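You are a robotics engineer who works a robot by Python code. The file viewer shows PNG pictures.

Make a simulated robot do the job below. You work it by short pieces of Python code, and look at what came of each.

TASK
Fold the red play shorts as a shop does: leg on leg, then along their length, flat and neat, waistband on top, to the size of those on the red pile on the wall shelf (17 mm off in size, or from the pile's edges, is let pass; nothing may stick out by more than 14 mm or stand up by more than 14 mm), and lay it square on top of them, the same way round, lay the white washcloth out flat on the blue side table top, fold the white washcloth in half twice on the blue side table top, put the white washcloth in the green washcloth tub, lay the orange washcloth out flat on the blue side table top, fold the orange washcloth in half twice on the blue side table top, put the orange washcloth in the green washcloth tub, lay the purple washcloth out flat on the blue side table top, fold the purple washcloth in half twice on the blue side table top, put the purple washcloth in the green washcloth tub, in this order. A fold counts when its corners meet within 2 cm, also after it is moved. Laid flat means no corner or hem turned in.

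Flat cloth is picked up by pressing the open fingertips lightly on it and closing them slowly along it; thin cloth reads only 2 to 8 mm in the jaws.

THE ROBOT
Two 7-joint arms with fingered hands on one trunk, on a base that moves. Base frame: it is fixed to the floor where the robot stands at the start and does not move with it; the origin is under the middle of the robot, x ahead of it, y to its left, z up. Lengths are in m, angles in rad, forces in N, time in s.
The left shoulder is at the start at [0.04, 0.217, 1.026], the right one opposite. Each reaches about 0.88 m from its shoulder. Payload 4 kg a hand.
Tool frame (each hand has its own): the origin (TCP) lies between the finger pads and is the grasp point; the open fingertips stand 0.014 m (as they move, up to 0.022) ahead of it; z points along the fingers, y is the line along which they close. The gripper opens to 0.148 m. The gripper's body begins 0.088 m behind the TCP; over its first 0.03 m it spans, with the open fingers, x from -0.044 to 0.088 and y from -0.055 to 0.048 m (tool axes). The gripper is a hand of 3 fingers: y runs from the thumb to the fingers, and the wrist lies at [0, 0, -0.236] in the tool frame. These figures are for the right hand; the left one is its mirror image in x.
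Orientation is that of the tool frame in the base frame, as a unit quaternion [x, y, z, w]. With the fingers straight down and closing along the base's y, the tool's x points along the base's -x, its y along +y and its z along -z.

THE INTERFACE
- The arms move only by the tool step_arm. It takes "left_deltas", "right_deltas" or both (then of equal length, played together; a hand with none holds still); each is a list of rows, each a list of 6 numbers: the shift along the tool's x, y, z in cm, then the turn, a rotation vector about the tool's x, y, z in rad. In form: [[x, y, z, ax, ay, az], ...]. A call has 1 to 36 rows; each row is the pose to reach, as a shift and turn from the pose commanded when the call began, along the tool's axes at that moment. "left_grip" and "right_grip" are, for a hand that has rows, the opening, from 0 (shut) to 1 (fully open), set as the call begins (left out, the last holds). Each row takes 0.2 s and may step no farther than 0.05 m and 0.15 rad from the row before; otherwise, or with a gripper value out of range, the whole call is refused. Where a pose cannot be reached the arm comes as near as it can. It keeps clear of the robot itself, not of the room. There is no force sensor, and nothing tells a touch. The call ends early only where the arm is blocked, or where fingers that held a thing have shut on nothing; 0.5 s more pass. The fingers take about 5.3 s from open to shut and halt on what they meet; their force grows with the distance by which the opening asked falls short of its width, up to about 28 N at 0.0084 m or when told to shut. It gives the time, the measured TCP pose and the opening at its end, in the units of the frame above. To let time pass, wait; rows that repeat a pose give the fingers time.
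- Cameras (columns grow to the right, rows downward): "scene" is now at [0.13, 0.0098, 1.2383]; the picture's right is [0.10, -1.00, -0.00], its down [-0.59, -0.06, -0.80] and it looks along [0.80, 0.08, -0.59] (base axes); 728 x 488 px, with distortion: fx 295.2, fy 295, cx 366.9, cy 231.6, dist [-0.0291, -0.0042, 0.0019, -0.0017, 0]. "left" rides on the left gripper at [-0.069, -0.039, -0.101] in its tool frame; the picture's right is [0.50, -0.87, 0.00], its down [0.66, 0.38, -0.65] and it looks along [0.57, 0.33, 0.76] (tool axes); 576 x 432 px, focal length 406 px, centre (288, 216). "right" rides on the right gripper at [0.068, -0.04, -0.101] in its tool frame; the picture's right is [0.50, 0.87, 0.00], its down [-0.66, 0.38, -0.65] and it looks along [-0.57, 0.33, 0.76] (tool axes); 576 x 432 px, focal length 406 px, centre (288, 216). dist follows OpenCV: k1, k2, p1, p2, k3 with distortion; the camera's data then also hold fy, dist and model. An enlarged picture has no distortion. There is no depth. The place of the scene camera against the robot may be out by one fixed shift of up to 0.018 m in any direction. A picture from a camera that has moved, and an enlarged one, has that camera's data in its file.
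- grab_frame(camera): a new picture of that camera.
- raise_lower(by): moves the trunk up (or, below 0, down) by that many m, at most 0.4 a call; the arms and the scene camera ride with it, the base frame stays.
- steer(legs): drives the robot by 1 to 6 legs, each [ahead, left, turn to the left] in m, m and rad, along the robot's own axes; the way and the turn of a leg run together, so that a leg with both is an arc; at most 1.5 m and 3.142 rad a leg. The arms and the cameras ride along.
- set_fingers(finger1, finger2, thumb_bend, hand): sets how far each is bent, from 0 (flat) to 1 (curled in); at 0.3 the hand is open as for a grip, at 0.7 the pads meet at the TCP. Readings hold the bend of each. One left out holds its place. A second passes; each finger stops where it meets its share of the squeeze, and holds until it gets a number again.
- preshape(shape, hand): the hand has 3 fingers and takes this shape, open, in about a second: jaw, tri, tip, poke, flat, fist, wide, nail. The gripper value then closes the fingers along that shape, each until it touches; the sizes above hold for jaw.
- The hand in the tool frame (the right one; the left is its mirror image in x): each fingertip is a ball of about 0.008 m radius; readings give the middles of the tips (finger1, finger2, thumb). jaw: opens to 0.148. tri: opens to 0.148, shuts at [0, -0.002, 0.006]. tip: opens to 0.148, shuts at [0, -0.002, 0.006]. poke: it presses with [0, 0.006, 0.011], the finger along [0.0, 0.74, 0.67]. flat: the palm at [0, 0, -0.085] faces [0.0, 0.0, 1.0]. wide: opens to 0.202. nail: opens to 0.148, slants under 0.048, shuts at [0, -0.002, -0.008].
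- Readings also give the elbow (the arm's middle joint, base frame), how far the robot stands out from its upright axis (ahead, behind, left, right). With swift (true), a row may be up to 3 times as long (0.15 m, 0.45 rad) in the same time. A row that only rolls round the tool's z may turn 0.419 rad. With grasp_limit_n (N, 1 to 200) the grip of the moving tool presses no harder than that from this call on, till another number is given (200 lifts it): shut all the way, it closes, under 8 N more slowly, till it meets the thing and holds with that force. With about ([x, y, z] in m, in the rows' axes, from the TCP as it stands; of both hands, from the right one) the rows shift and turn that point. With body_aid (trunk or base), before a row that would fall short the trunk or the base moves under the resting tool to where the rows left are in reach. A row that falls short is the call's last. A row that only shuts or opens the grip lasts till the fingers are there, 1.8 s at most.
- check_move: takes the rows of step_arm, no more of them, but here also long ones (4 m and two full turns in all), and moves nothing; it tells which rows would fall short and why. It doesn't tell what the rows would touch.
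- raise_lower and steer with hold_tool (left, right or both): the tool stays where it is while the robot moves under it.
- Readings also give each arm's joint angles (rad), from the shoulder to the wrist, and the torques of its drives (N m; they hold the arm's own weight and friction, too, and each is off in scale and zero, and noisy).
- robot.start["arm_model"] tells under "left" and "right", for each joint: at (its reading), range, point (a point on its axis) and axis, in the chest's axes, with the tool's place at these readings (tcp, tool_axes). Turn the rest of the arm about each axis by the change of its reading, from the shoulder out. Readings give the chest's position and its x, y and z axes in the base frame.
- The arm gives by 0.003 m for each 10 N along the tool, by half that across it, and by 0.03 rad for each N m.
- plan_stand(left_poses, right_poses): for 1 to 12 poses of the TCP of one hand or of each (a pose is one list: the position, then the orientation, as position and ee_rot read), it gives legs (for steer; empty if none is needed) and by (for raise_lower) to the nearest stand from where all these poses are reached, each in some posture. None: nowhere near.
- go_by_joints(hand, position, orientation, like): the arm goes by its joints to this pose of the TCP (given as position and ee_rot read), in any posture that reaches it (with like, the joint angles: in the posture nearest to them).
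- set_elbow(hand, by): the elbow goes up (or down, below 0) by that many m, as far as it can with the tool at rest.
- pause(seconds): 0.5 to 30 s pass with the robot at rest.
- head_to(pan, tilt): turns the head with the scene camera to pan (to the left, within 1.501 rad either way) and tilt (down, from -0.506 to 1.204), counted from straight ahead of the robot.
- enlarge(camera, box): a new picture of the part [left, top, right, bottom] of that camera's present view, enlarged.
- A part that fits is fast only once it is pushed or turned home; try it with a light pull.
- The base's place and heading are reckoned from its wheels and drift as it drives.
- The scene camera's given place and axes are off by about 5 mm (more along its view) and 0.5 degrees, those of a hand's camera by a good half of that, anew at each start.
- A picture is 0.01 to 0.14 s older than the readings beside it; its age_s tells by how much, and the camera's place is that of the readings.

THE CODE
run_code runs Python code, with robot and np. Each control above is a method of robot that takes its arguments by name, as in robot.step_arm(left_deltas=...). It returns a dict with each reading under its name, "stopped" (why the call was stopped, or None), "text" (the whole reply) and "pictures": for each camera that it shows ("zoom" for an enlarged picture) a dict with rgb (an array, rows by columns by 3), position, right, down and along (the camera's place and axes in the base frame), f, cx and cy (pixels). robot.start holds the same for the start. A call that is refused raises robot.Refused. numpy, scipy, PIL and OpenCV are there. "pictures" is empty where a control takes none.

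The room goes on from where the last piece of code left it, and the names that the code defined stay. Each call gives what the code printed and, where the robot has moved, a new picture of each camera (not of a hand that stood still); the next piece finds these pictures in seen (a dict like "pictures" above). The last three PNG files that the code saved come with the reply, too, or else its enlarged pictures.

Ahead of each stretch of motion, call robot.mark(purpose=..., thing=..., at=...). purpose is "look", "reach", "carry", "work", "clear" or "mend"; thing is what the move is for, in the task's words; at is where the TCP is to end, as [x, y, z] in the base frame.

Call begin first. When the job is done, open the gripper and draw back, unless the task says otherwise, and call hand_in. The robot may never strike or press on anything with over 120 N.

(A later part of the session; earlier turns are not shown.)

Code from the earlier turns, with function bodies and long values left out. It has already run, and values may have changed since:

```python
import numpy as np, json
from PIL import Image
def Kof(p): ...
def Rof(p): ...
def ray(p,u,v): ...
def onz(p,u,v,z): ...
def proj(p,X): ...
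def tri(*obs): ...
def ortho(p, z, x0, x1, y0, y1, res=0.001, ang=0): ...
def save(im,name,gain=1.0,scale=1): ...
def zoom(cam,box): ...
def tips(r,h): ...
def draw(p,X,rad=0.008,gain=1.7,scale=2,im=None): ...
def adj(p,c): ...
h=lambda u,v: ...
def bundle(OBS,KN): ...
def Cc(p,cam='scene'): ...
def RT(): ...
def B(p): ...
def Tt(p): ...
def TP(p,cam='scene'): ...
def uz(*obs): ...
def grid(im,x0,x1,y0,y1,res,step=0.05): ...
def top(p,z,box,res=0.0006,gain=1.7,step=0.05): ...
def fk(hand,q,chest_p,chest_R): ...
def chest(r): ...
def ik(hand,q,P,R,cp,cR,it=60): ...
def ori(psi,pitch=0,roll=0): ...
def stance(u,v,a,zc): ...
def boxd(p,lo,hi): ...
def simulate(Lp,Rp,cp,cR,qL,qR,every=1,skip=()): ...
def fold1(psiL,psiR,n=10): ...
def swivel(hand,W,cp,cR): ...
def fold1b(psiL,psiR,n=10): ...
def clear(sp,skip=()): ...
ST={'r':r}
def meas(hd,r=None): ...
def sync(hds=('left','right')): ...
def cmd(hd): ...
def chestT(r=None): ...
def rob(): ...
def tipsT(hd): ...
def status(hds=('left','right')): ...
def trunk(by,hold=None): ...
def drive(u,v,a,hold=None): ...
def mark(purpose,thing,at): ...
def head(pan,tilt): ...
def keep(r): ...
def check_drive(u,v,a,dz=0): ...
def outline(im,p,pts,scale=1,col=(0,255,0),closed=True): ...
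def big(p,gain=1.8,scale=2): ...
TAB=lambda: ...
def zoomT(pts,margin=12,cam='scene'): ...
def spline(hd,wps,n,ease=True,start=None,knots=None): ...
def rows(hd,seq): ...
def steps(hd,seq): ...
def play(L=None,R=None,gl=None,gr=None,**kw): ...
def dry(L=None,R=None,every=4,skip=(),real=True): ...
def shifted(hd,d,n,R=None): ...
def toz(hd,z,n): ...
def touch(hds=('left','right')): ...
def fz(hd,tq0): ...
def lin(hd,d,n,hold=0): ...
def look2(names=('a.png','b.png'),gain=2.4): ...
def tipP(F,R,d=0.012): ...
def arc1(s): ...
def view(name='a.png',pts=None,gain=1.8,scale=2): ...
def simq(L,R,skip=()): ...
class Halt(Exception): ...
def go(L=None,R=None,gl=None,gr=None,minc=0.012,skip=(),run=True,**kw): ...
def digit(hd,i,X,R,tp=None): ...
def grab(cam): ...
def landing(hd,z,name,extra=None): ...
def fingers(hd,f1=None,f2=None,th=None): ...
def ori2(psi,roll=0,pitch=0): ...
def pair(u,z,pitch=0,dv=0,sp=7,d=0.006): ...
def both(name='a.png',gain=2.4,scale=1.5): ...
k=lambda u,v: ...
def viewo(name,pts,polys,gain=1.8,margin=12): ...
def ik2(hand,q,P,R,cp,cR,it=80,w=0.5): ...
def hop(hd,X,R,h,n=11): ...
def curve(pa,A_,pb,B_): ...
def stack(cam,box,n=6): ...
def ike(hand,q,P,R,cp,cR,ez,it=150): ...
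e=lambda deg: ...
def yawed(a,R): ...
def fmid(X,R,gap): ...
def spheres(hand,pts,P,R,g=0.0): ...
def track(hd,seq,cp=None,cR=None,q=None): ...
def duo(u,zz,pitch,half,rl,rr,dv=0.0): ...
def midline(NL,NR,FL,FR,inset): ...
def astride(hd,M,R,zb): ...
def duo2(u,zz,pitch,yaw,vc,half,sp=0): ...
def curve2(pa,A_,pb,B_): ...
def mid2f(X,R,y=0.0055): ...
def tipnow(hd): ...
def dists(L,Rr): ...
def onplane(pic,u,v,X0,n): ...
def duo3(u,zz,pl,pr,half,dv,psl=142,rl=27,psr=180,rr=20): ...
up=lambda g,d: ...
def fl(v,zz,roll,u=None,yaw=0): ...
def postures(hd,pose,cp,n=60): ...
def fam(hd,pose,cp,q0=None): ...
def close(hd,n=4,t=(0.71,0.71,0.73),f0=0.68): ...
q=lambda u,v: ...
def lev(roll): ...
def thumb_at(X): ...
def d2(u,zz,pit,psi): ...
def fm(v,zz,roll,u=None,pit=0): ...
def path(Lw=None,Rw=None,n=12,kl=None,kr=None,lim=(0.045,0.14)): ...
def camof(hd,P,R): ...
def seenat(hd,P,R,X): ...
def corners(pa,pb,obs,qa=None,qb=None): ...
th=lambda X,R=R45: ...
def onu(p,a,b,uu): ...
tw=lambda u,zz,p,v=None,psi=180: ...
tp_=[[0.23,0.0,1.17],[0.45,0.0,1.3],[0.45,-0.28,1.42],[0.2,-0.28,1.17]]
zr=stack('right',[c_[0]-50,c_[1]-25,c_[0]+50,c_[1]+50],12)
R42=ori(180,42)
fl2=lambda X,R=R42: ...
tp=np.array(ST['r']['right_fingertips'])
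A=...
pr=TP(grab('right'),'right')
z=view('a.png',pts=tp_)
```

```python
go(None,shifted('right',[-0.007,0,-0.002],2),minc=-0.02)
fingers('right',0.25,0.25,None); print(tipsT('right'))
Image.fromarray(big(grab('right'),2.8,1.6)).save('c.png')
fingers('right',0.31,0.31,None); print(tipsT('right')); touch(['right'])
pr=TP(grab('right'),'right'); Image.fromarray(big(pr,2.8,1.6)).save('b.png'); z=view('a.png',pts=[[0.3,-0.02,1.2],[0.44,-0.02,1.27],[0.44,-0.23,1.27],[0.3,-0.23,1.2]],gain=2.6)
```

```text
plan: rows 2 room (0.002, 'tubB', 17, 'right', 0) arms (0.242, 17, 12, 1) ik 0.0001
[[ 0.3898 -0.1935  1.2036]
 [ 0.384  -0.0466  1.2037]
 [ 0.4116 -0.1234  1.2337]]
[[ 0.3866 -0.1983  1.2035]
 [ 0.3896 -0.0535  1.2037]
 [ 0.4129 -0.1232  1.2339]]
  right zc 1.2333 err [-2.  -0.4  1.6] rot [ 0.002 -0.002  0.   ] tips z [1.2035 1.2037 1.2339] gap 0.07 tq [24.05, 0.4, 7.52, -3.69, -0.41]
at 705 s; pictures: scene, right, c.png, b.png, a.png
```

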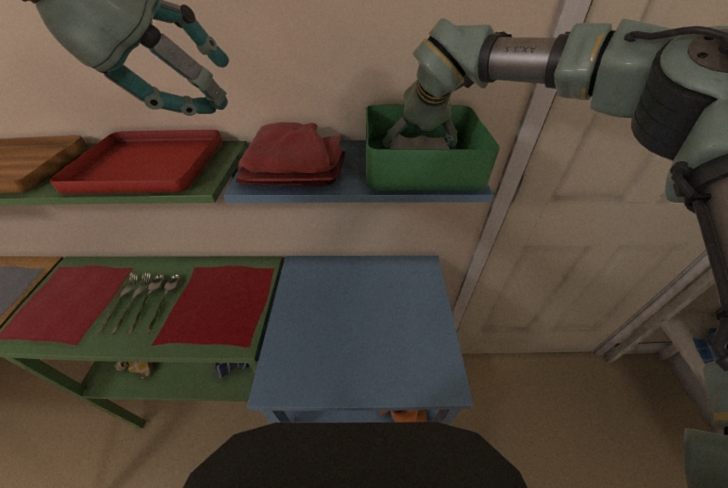

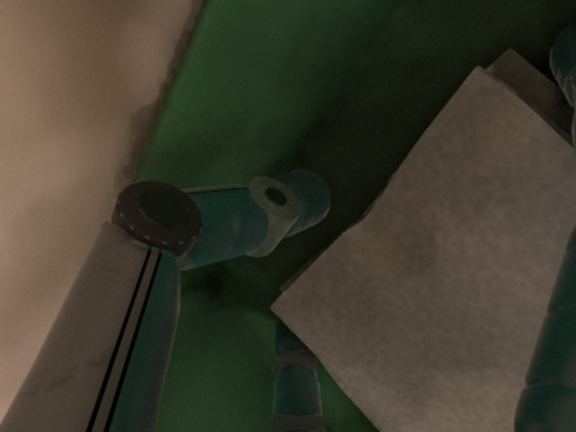

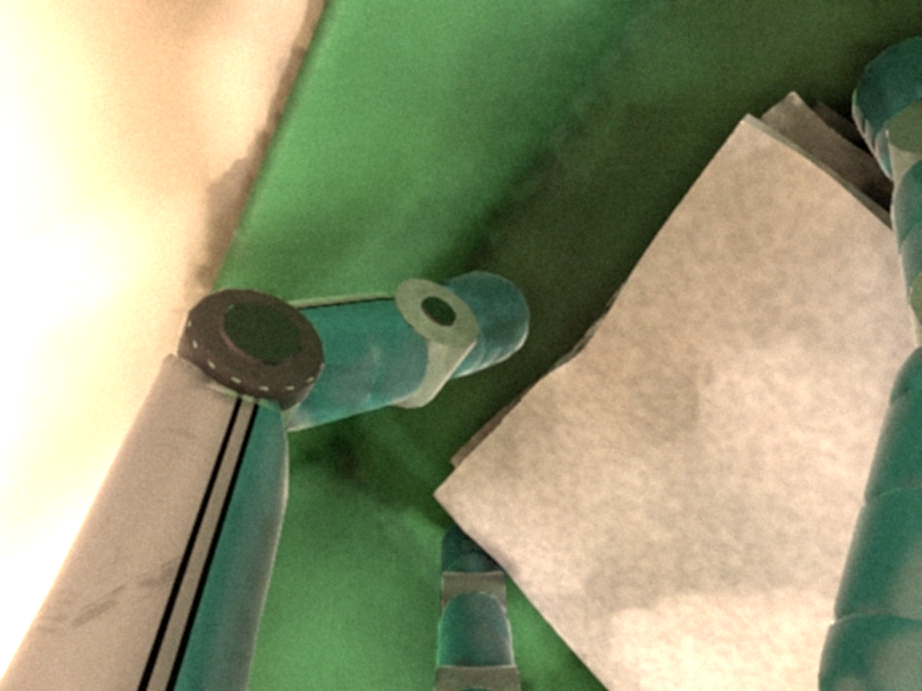

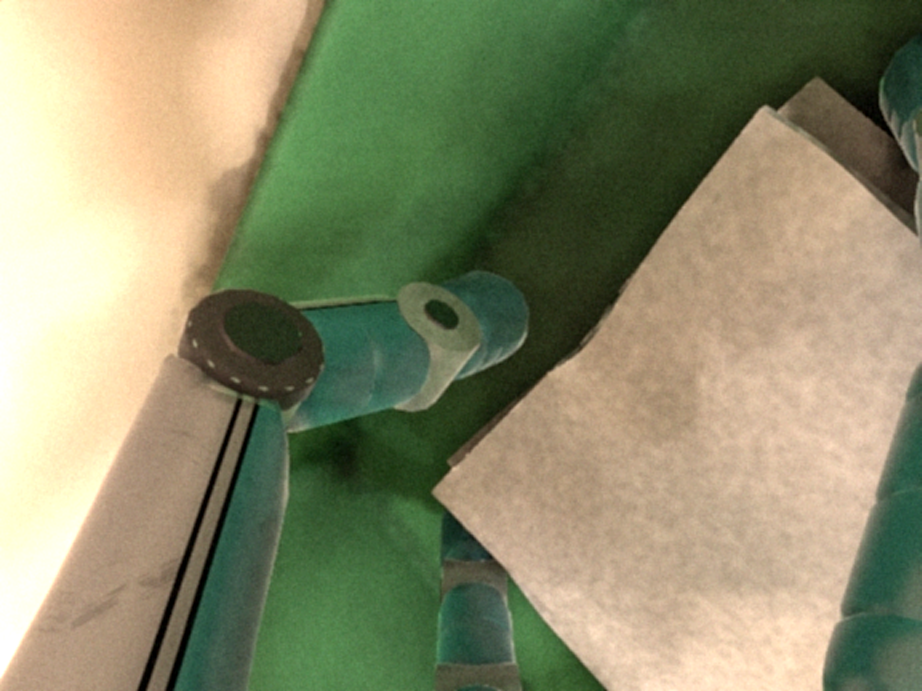

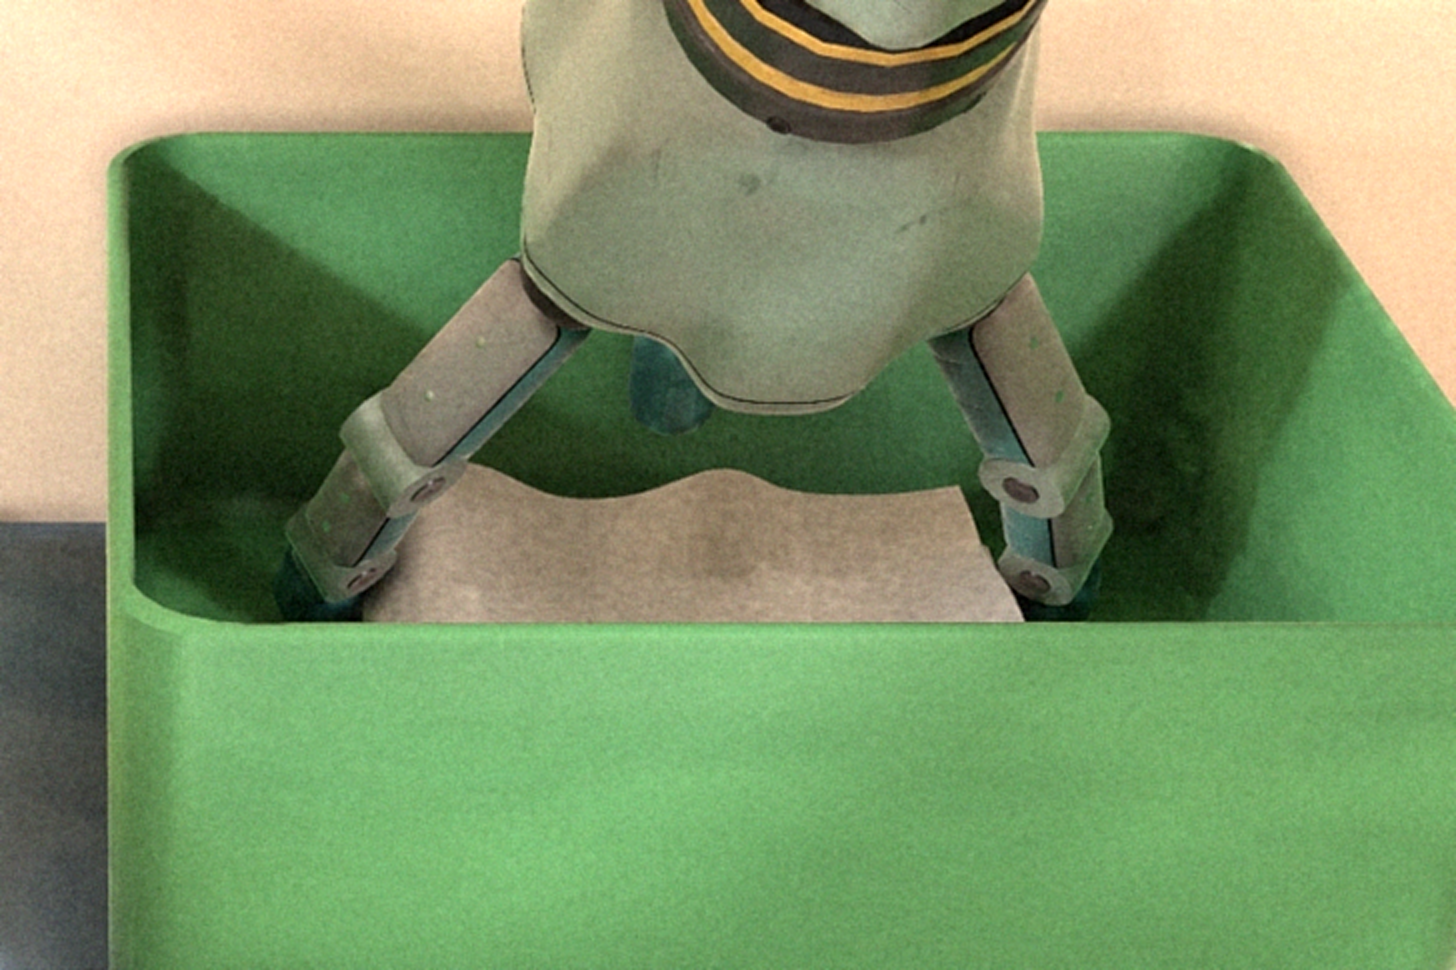

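```python
za=stack('right',[260,130,440,330],16); Image.fromarray(big(za,4.5,1.6)).save('c.png')
zb=stack('right',[440,20,576,150],16); Image.fromarray(big(zb,4.5,1.6)).save('b.png'); print(za['position'])
```

```text
[ 0.3773 -0.191   1.3395]
at 705 s; pictures: c.png, b.png
```

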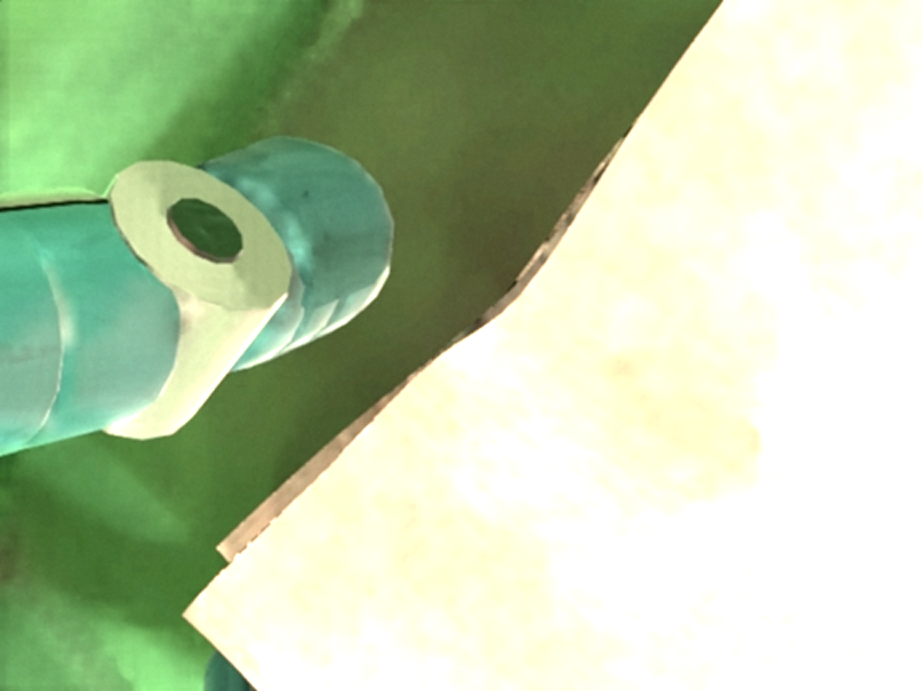

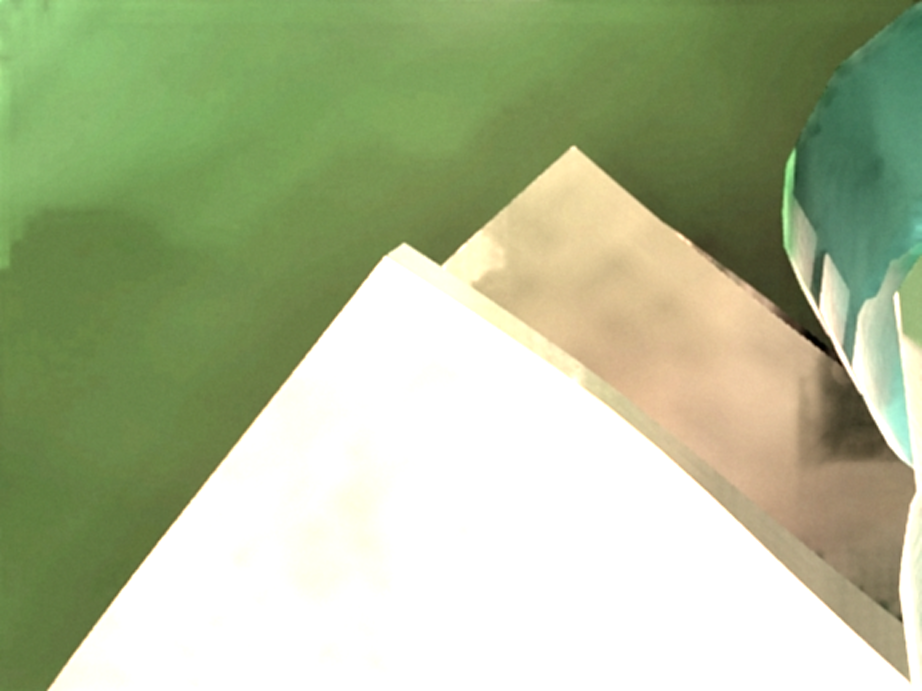

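```python
print([np.round(onu(z,*h(722,468),uu),4) for uu in(0.39,0.397)])
fingers('right',0.22,0.22,None)
go(None,shifted('right',[-0.004,0,0.034],5),minc=-0.02)
z=view('c.png',pts=[[0.3,-0.02,1.2],[0.44,-0.02,1.27],[0.44,-0.23,1.27],[0.3,-0.23,1.2]],gain=2.6)
fingers('right',0.68,0.68,0.60); 
if ST['r']['right_bend'][0]<0.64: fingers('right',0.68,0.68,0.60)
print(ST['r']['right_bend']); print(tipsT('right'))
pr=TP(grab('right'),'right'); Image.fromarray(big(pr,2.8,1.6)).save('b.png')
```

```text
[array([ 0.39  , -0.1317,  1.2285]), array([ 0.397 , -0.1331,  1.2251])]
plan: rows 5 room (0.006, 'tubB', 17, 'right', 0) arms (0.242, 17, 12, 0) ik 0.0002
[0.68, 0.68, 0.6]
[[ 0.4105 -0.1333  1.26  ]
 [ 0.4102 -0.1124  1.26  ]
 [ 0.4337 -0.1233  1.2826]]
at 710 s; pictures: scene, right, c.png, b.png
```

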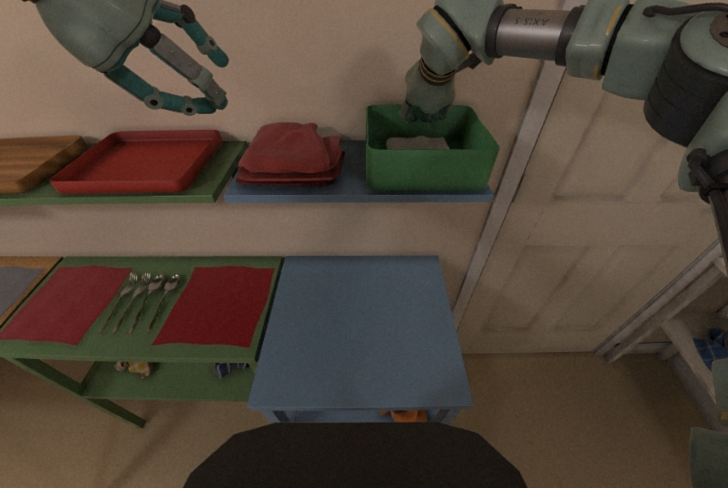

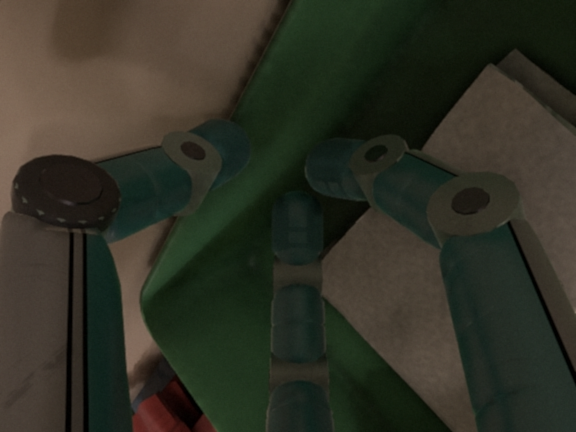

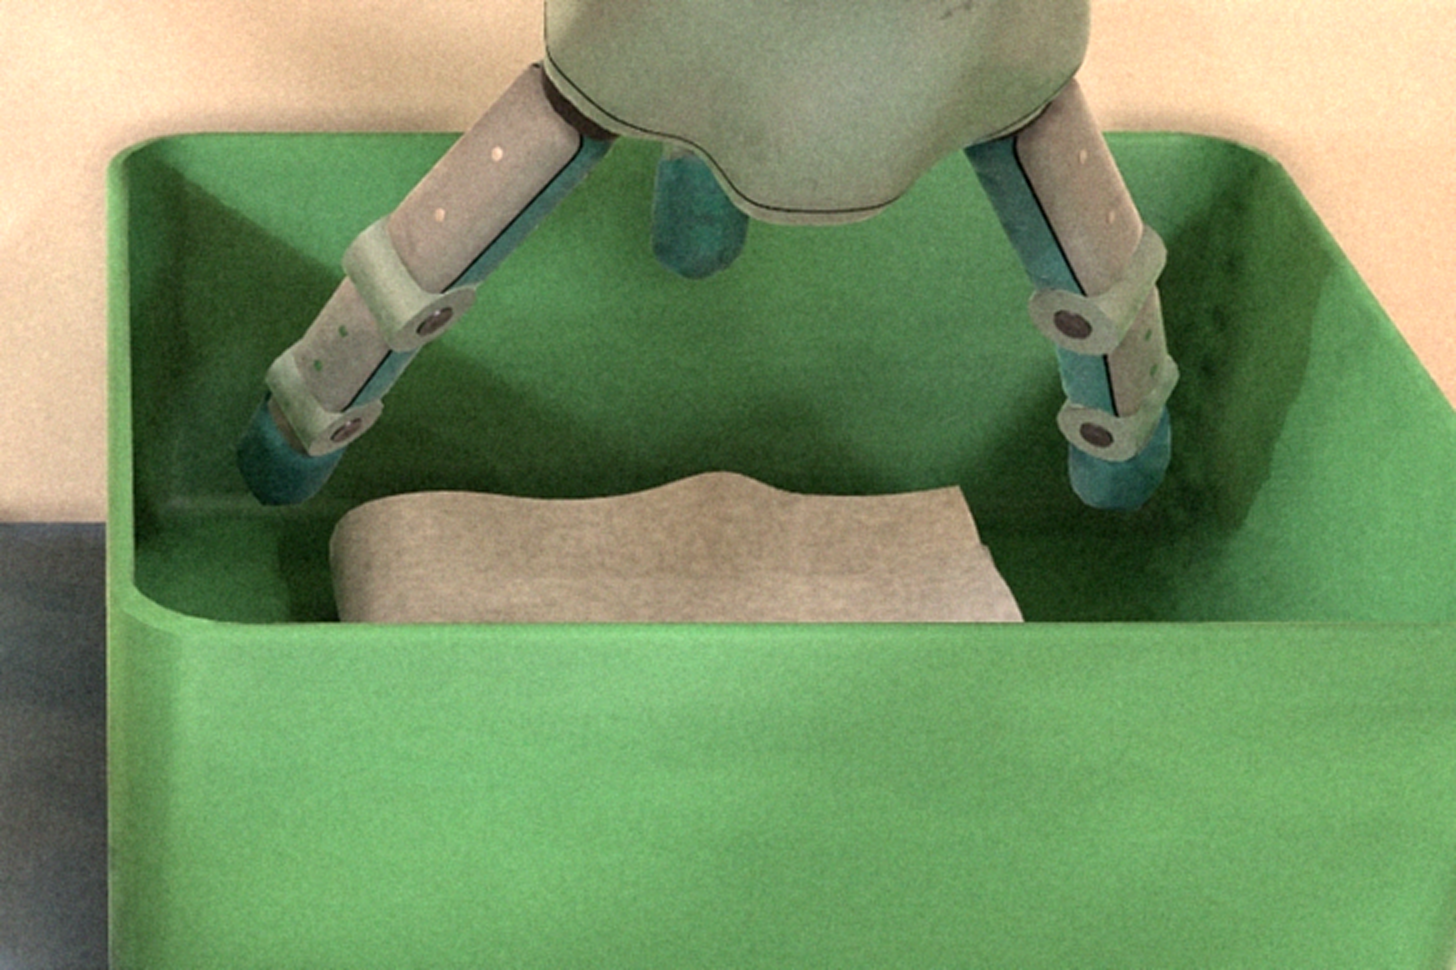

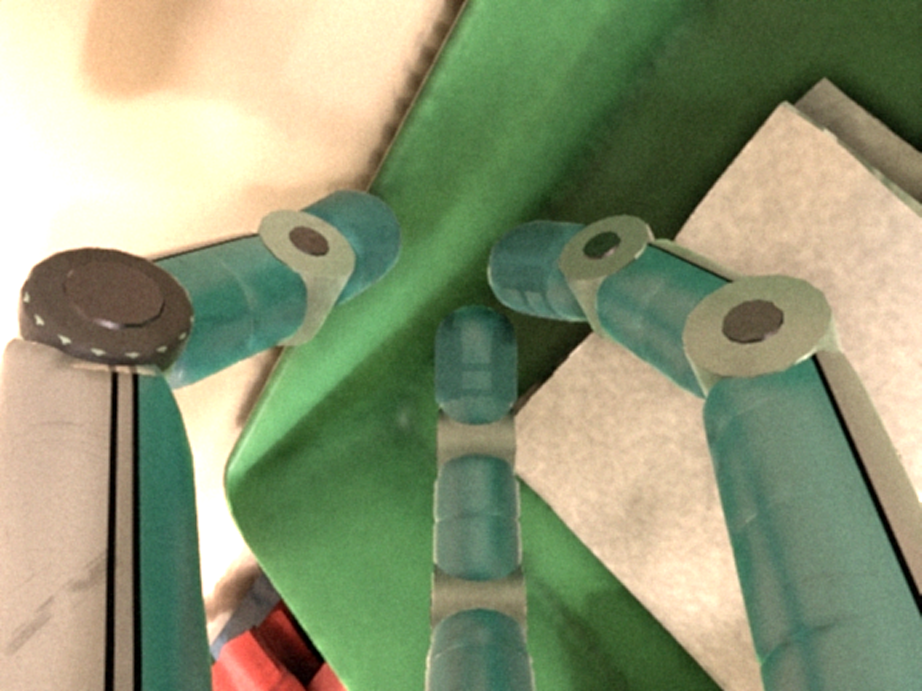

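```python
R35=ori(180,35)
L_,A=path(None,[mid2f([0.39,-0.130,1.25],ori(180,37)),mid2f([0.386,-0.132,1.228],R35)],6)
A+=[mid2f([0.386,-0.132,zz],R35) for zz in(1.222,1.217,1.214,1.2125)]
go(None,A,minc=-0.02); touch(['right']); print(tipsT('right'))
z=view('c.png',pts=[[0.3,-0.02,1.2],[0.44,-0.02,1.27],[0.44,-0.23,1.27],[0.3,-0.23,1.2]],gain=2.6)
pr=TP(grab('right'),'right'); Image.fromarray(big(pr,2.8,1.6)).save('b.png')
```

```text
plan: rows 10 room (0.014, 'tubB', 17, 'right', 0) arms (0.243, 17, 12, 0) ik 0.0002
  right zc 1.2206 err [-2.6 -0.5  2.8] rot [-0.001 -0.006  0.   ] tips z [1.2164 1.2157 1.2342] gap 0.0174 tq [21.79, -0.11, 7.1, -3.44, -0.02]
[[ 0.3842 -0.1419  1.2164]
 [ 0.3834 -0.1225  1.2157]
 [ 0.409  -0.1327  1.2342]]
at 713 s; pictures: scene, right, c.png, b.png
```

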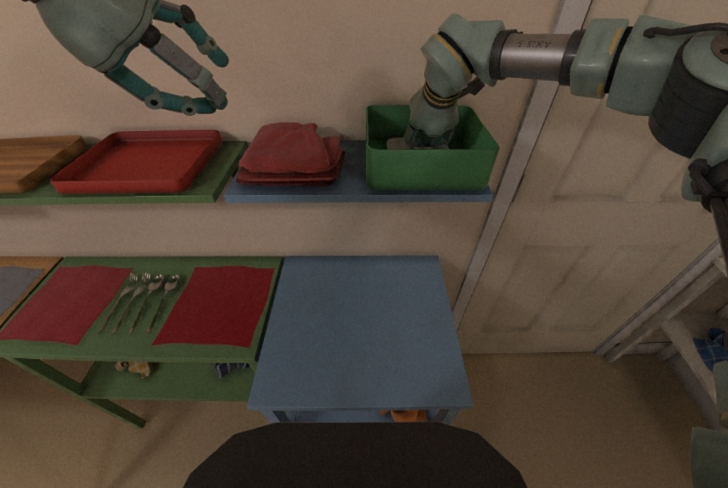

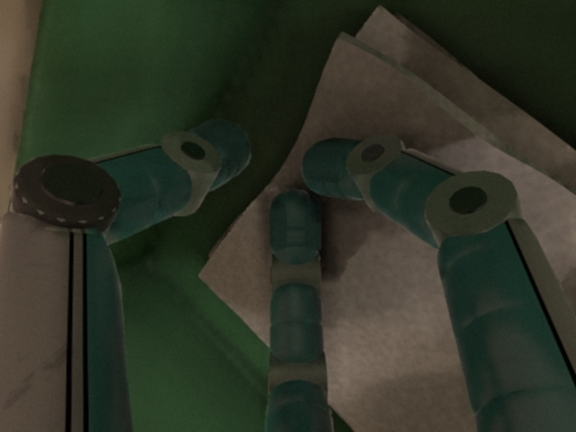

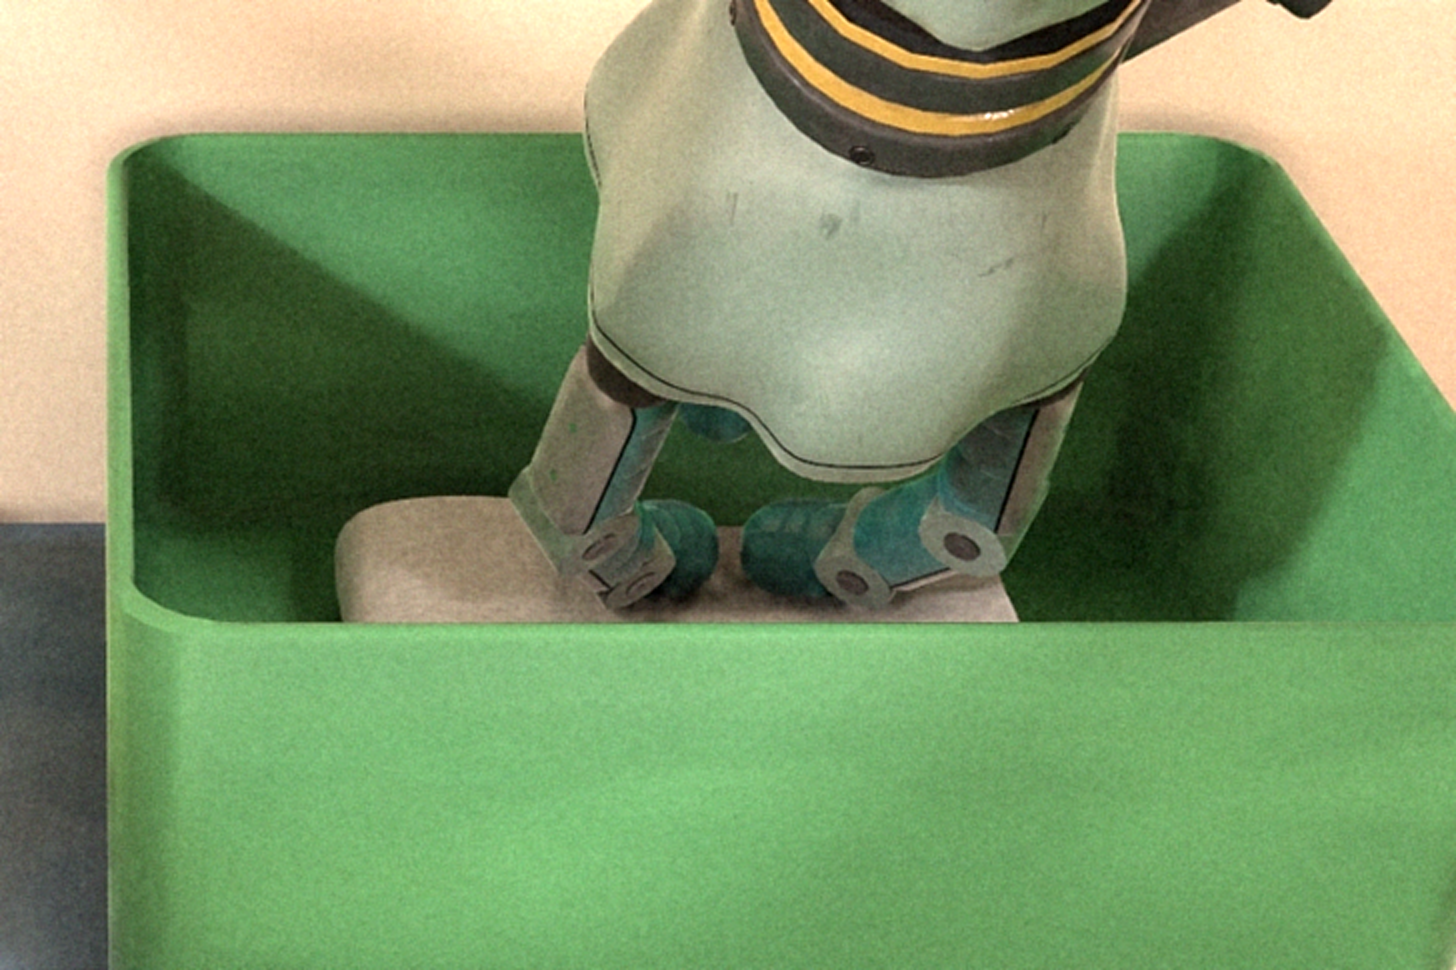

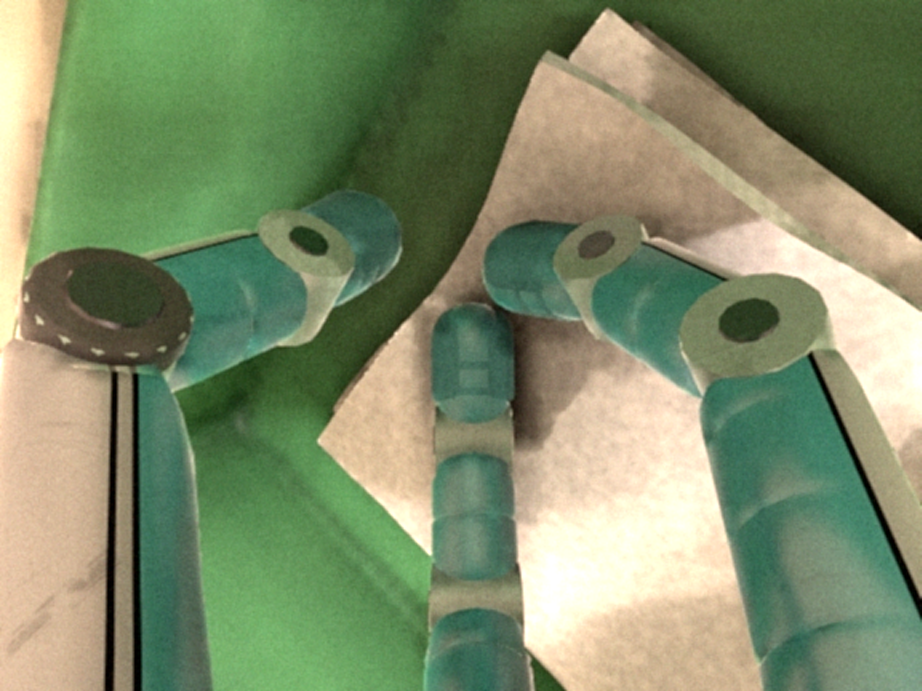

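```python
V2=tipP([0.404,-0.212,1.315],ori2(180,20,29),0.006)
mark('look','white washcloth',V2[0])
L_,A=path(None,[mid2f([0.384,-0.134,1.245],R35),mid2f([0.388,-0.16,1.30],ori2(180,8,32)),V2],12)
go(None,A,minc=-0.02)
z=view('a.png',pts=[[0.3,-0.02,1.2],[0.44,-0.02,1.27],[0.44,-0.23,1.27],[0.3,-0.23,1.2]],gain=2.6)
pr=TP(grab('right'),'right'); c_=proj(pr,[0.398,-0.182,1.205])[0]
zr1=zr; zr=stack('right',[c_[0]-50,c_[1]-32,c_[0]+50,c_[1]+43],12); Image.fromarray(big(zr,3.0,1.6)).save('c.png'); print(zr['position'])
```

```text
plan: rows 12 room (0.02, 'shelf', 17, 'right', 0) arms (0.248, 17, 12, 0) ik 0.0002
[ 0.4002 -0.3128  1.4066]
at 717 s; pictures: scene, right, a.png, c.png
```

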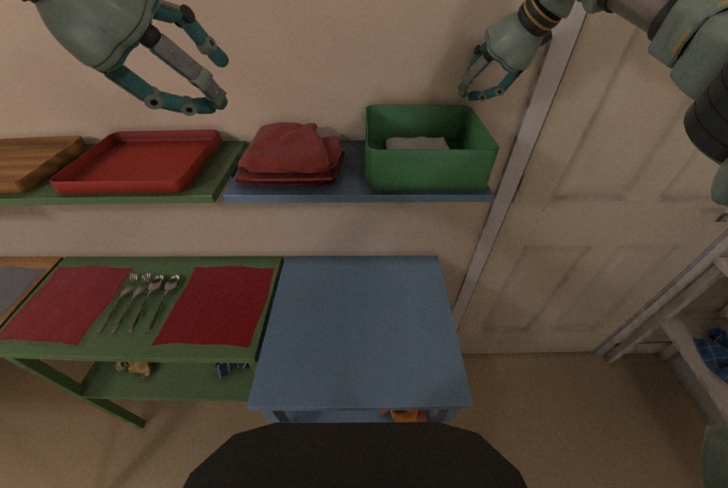

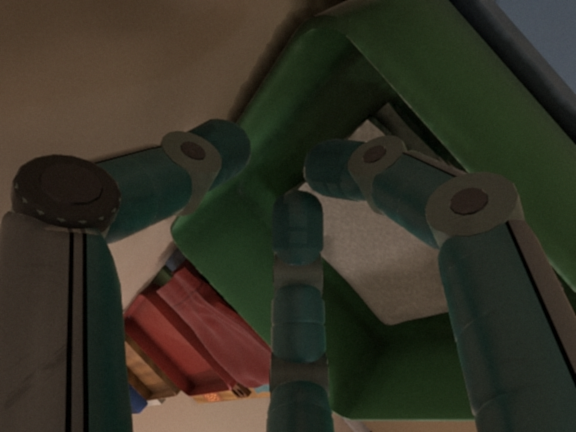

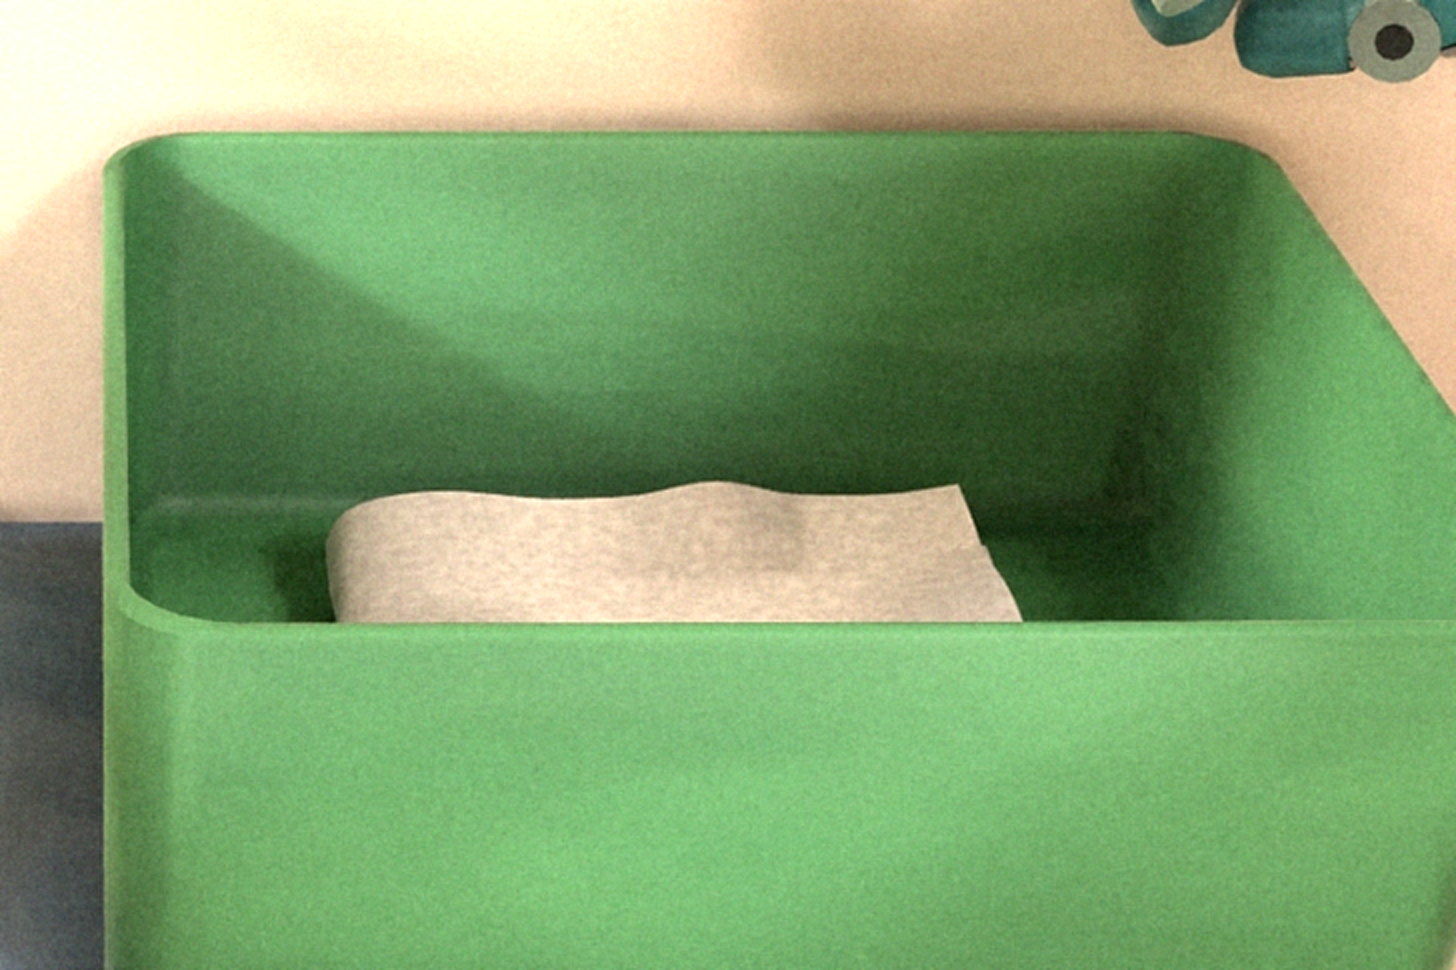

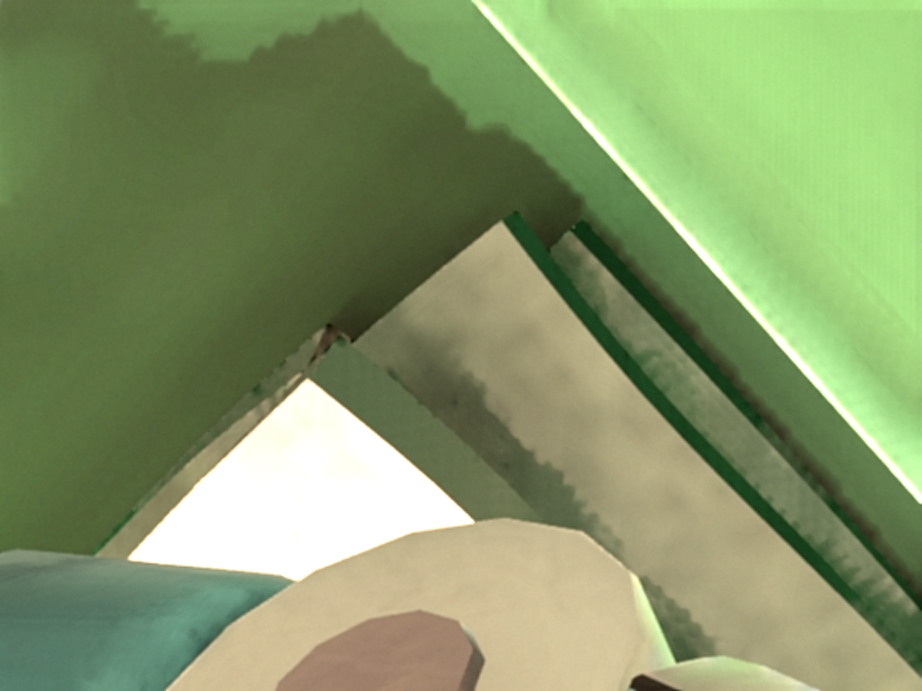

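```python
for nm,p_,zs_ in(('4 upper',(308,378),(1.22,)),('3 upper',(502,221),(1.2073,)),('2 upper',(570,230),(1.200,1.2025)),('2 lower',(582,220),(1.196,1.1985)),('1 upper',(309,364),(1.198,1.201,1.204)),('1 lower',(330,324),(1.194,1.197,1.200))):
    print(nm,[np.round(onz(zr,*q(*p_),zz),4) for zz in zs_])
print(tri((z,*h(959,485)),(zr,*q(308,378))),tri((z,*h(987,546)),(zr,*q(502,221))))
print(np.round(onu(z,*h(326,555),0.39),4))
```

```text
4 upper [array([ 0.401 , -0.1802,  1.22  ])]
3 upper [array([ 0.4001, -0.1884,  1.2073])]
2 upper [array([ 0.3969, -0.1869,  1.2   ]), array([ 0.3969, -0.1884,  1.2025])]
2 lower [array([ 0.3968, -0.1855,  1.196 ]), array([ 0.3968, -0.187 ,  1.1985])]
1 upper [array([ 0.4017, -0.1653,  1.198 ]), array([ 0.4017, -0.1675,  1.201 ]), array([ 0.4016, -0.1696,  1.204 ])]
1 lower [array([ 0.4027, -0.1658,  1.194 ]), array([ 0.4027, -0.1679,  1.197 ]), array([ 0.4026, -0.1699,  1.2   ])]
(array([ 0.4005, -0.1816,  1.2205]), [0.0009, 0.0009]) (array([ 0.3997, -0.1895,  1.2077]), [0.0008, 0.0008])
[ 0.39   -0.0556  1.2103]
at 717 s; pictures: none, as the robot has not moved
```

```python
mark('mend','white washcloth',[0.41,-0.122,1.235])
L_,A=path(None,[tipP([0.39,-0.165,1.335],ori2(180,8,37),0.006),tipP([0.398,-0.124,1.305],R42,0.006)],8); go(None,A,minc=0.0)
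for i in range(3):
    fingers('right',0.20,0.20,0.75)
    if max(ST['r']['right_bend'][:2])<0.215: break
tp=np.array(ST['r']['right_fingertips']); print(tp)
f1=lambda X,R=R42:(np.array(X,float)-R@tp[0],R)
L_,A=path(None,[f1([0.384,-0.203,1.235]),f1([0.385,-0.203,1.204])],8); A+=[f1([0.385,-0.203,1.2015]),f1([0.385,-0.203,1.200])]
go(None,A,minc=-0.02); touch(['right']); print(tipsT('right'))
pr=TP(grab('right'),'right'); Image.fromarray(big(pr,2.8,1.6)).save('b.png')
```

```text
plan: rows 8 room (0.032, 'wall', 18, 'right', 0) arms (0.244, 17, 12, 7) ik 0.0001
[[ 0.0805  0.0465 -0.0001]
 [-0.081   0.0471 -0.0004]
 [-0.0009  0.0008  0.0008]]
plan: rows 10 room (0.003, 'tubB', 17, 'right', 6) arms (0.243, 17, 12, 5) ik 0.0002
  right zc 1.2310 err [-2.5 -0.8  3.5] rot [-0.003 -0.003  0.001] tips z [1.2036 1.2029 1.2334] gap 0.0781 tq [22.21, 0.06, 6.76, -3.77, -0.03]
[[ 0.3827 -0.2039  1.2036]
 [ 0.3818 -0.0424  1.2029]
 [ 0.4171 -0.1224  1.2334]]
at 724 s; pictures: scene, right, b.png
```

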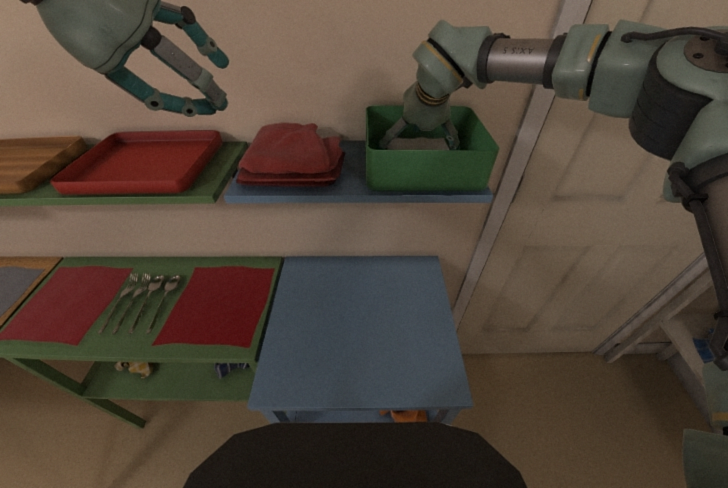

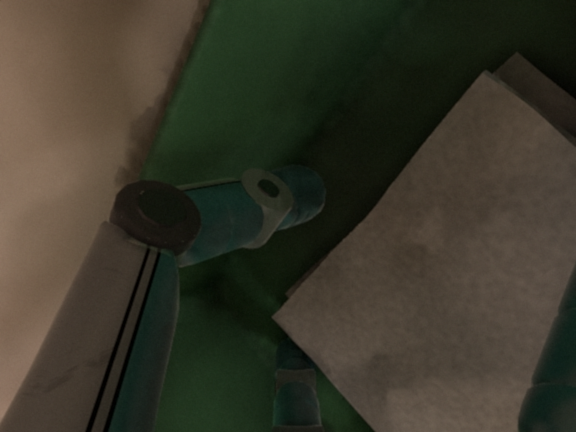

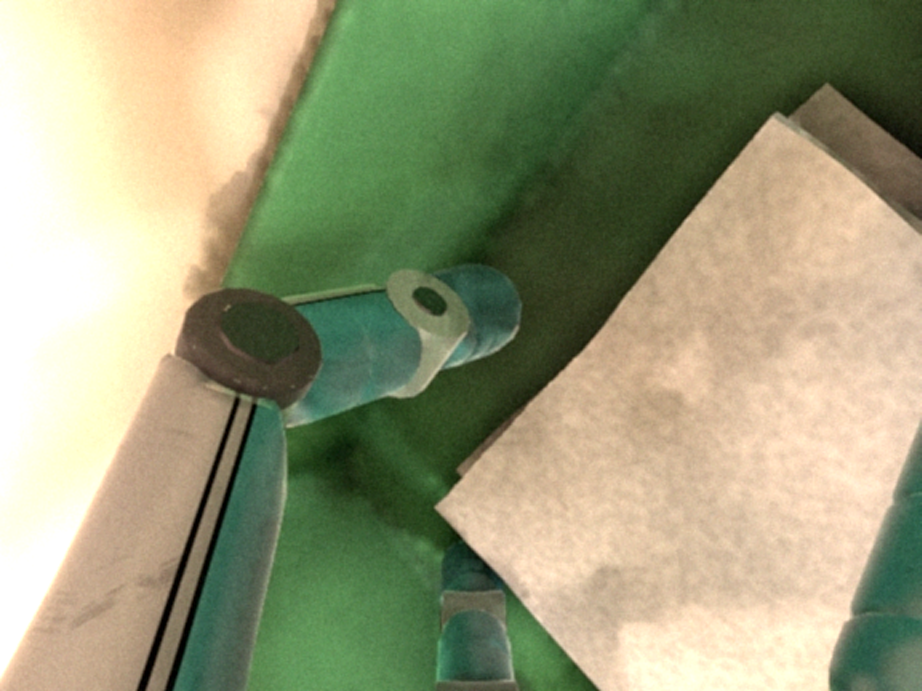

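```python
A=[f1([0.386,v_,z_]) for v_,z_ in((-0.202,1.2019),(-0.197,1.2021),(-0.1925,1.2021),(-0.1905,1.204),(-0.189,1.209),(-0.1865,1.216),(-0.184,1.223),(-0.183,1.228))]
go(None,A,minc=-0.02); touch(['right']); print(tipsT('right'))
pr=TP(grab('right'),'right'); Image.fromarray(big(pr,2.8,1.6)).save('b.png')
z=view('a.png',pts=[[0.3,-0.02,1.2],[0.44,-0.02,1.27],[0.44,-0.23,1.27],[0.3,-0.23,1.2]],gain=2.6)
```

```text
plan: rows 8 room (0.002, 'tubB', 17, 'right', 0) arms (0.226, 17, 12, 7) ik 0.0001
  right zc 1.2590 err [-2.  -0.5  1.7] rot [-0.006 -0.004  0.003] tips z [1.23   1.2288 1.2596] gap 0.0785 tq [25.15, 0.51, 7.78, -3.65, -0.39]
[[ 0.3844 -0.1838  1.23  ]
 [ 0.3832 -0.0223  1.2288]
 [ 0.4186 -0.1021  1.2596]]
at 726 s; pictures: scene, right, b.png, a.png
```

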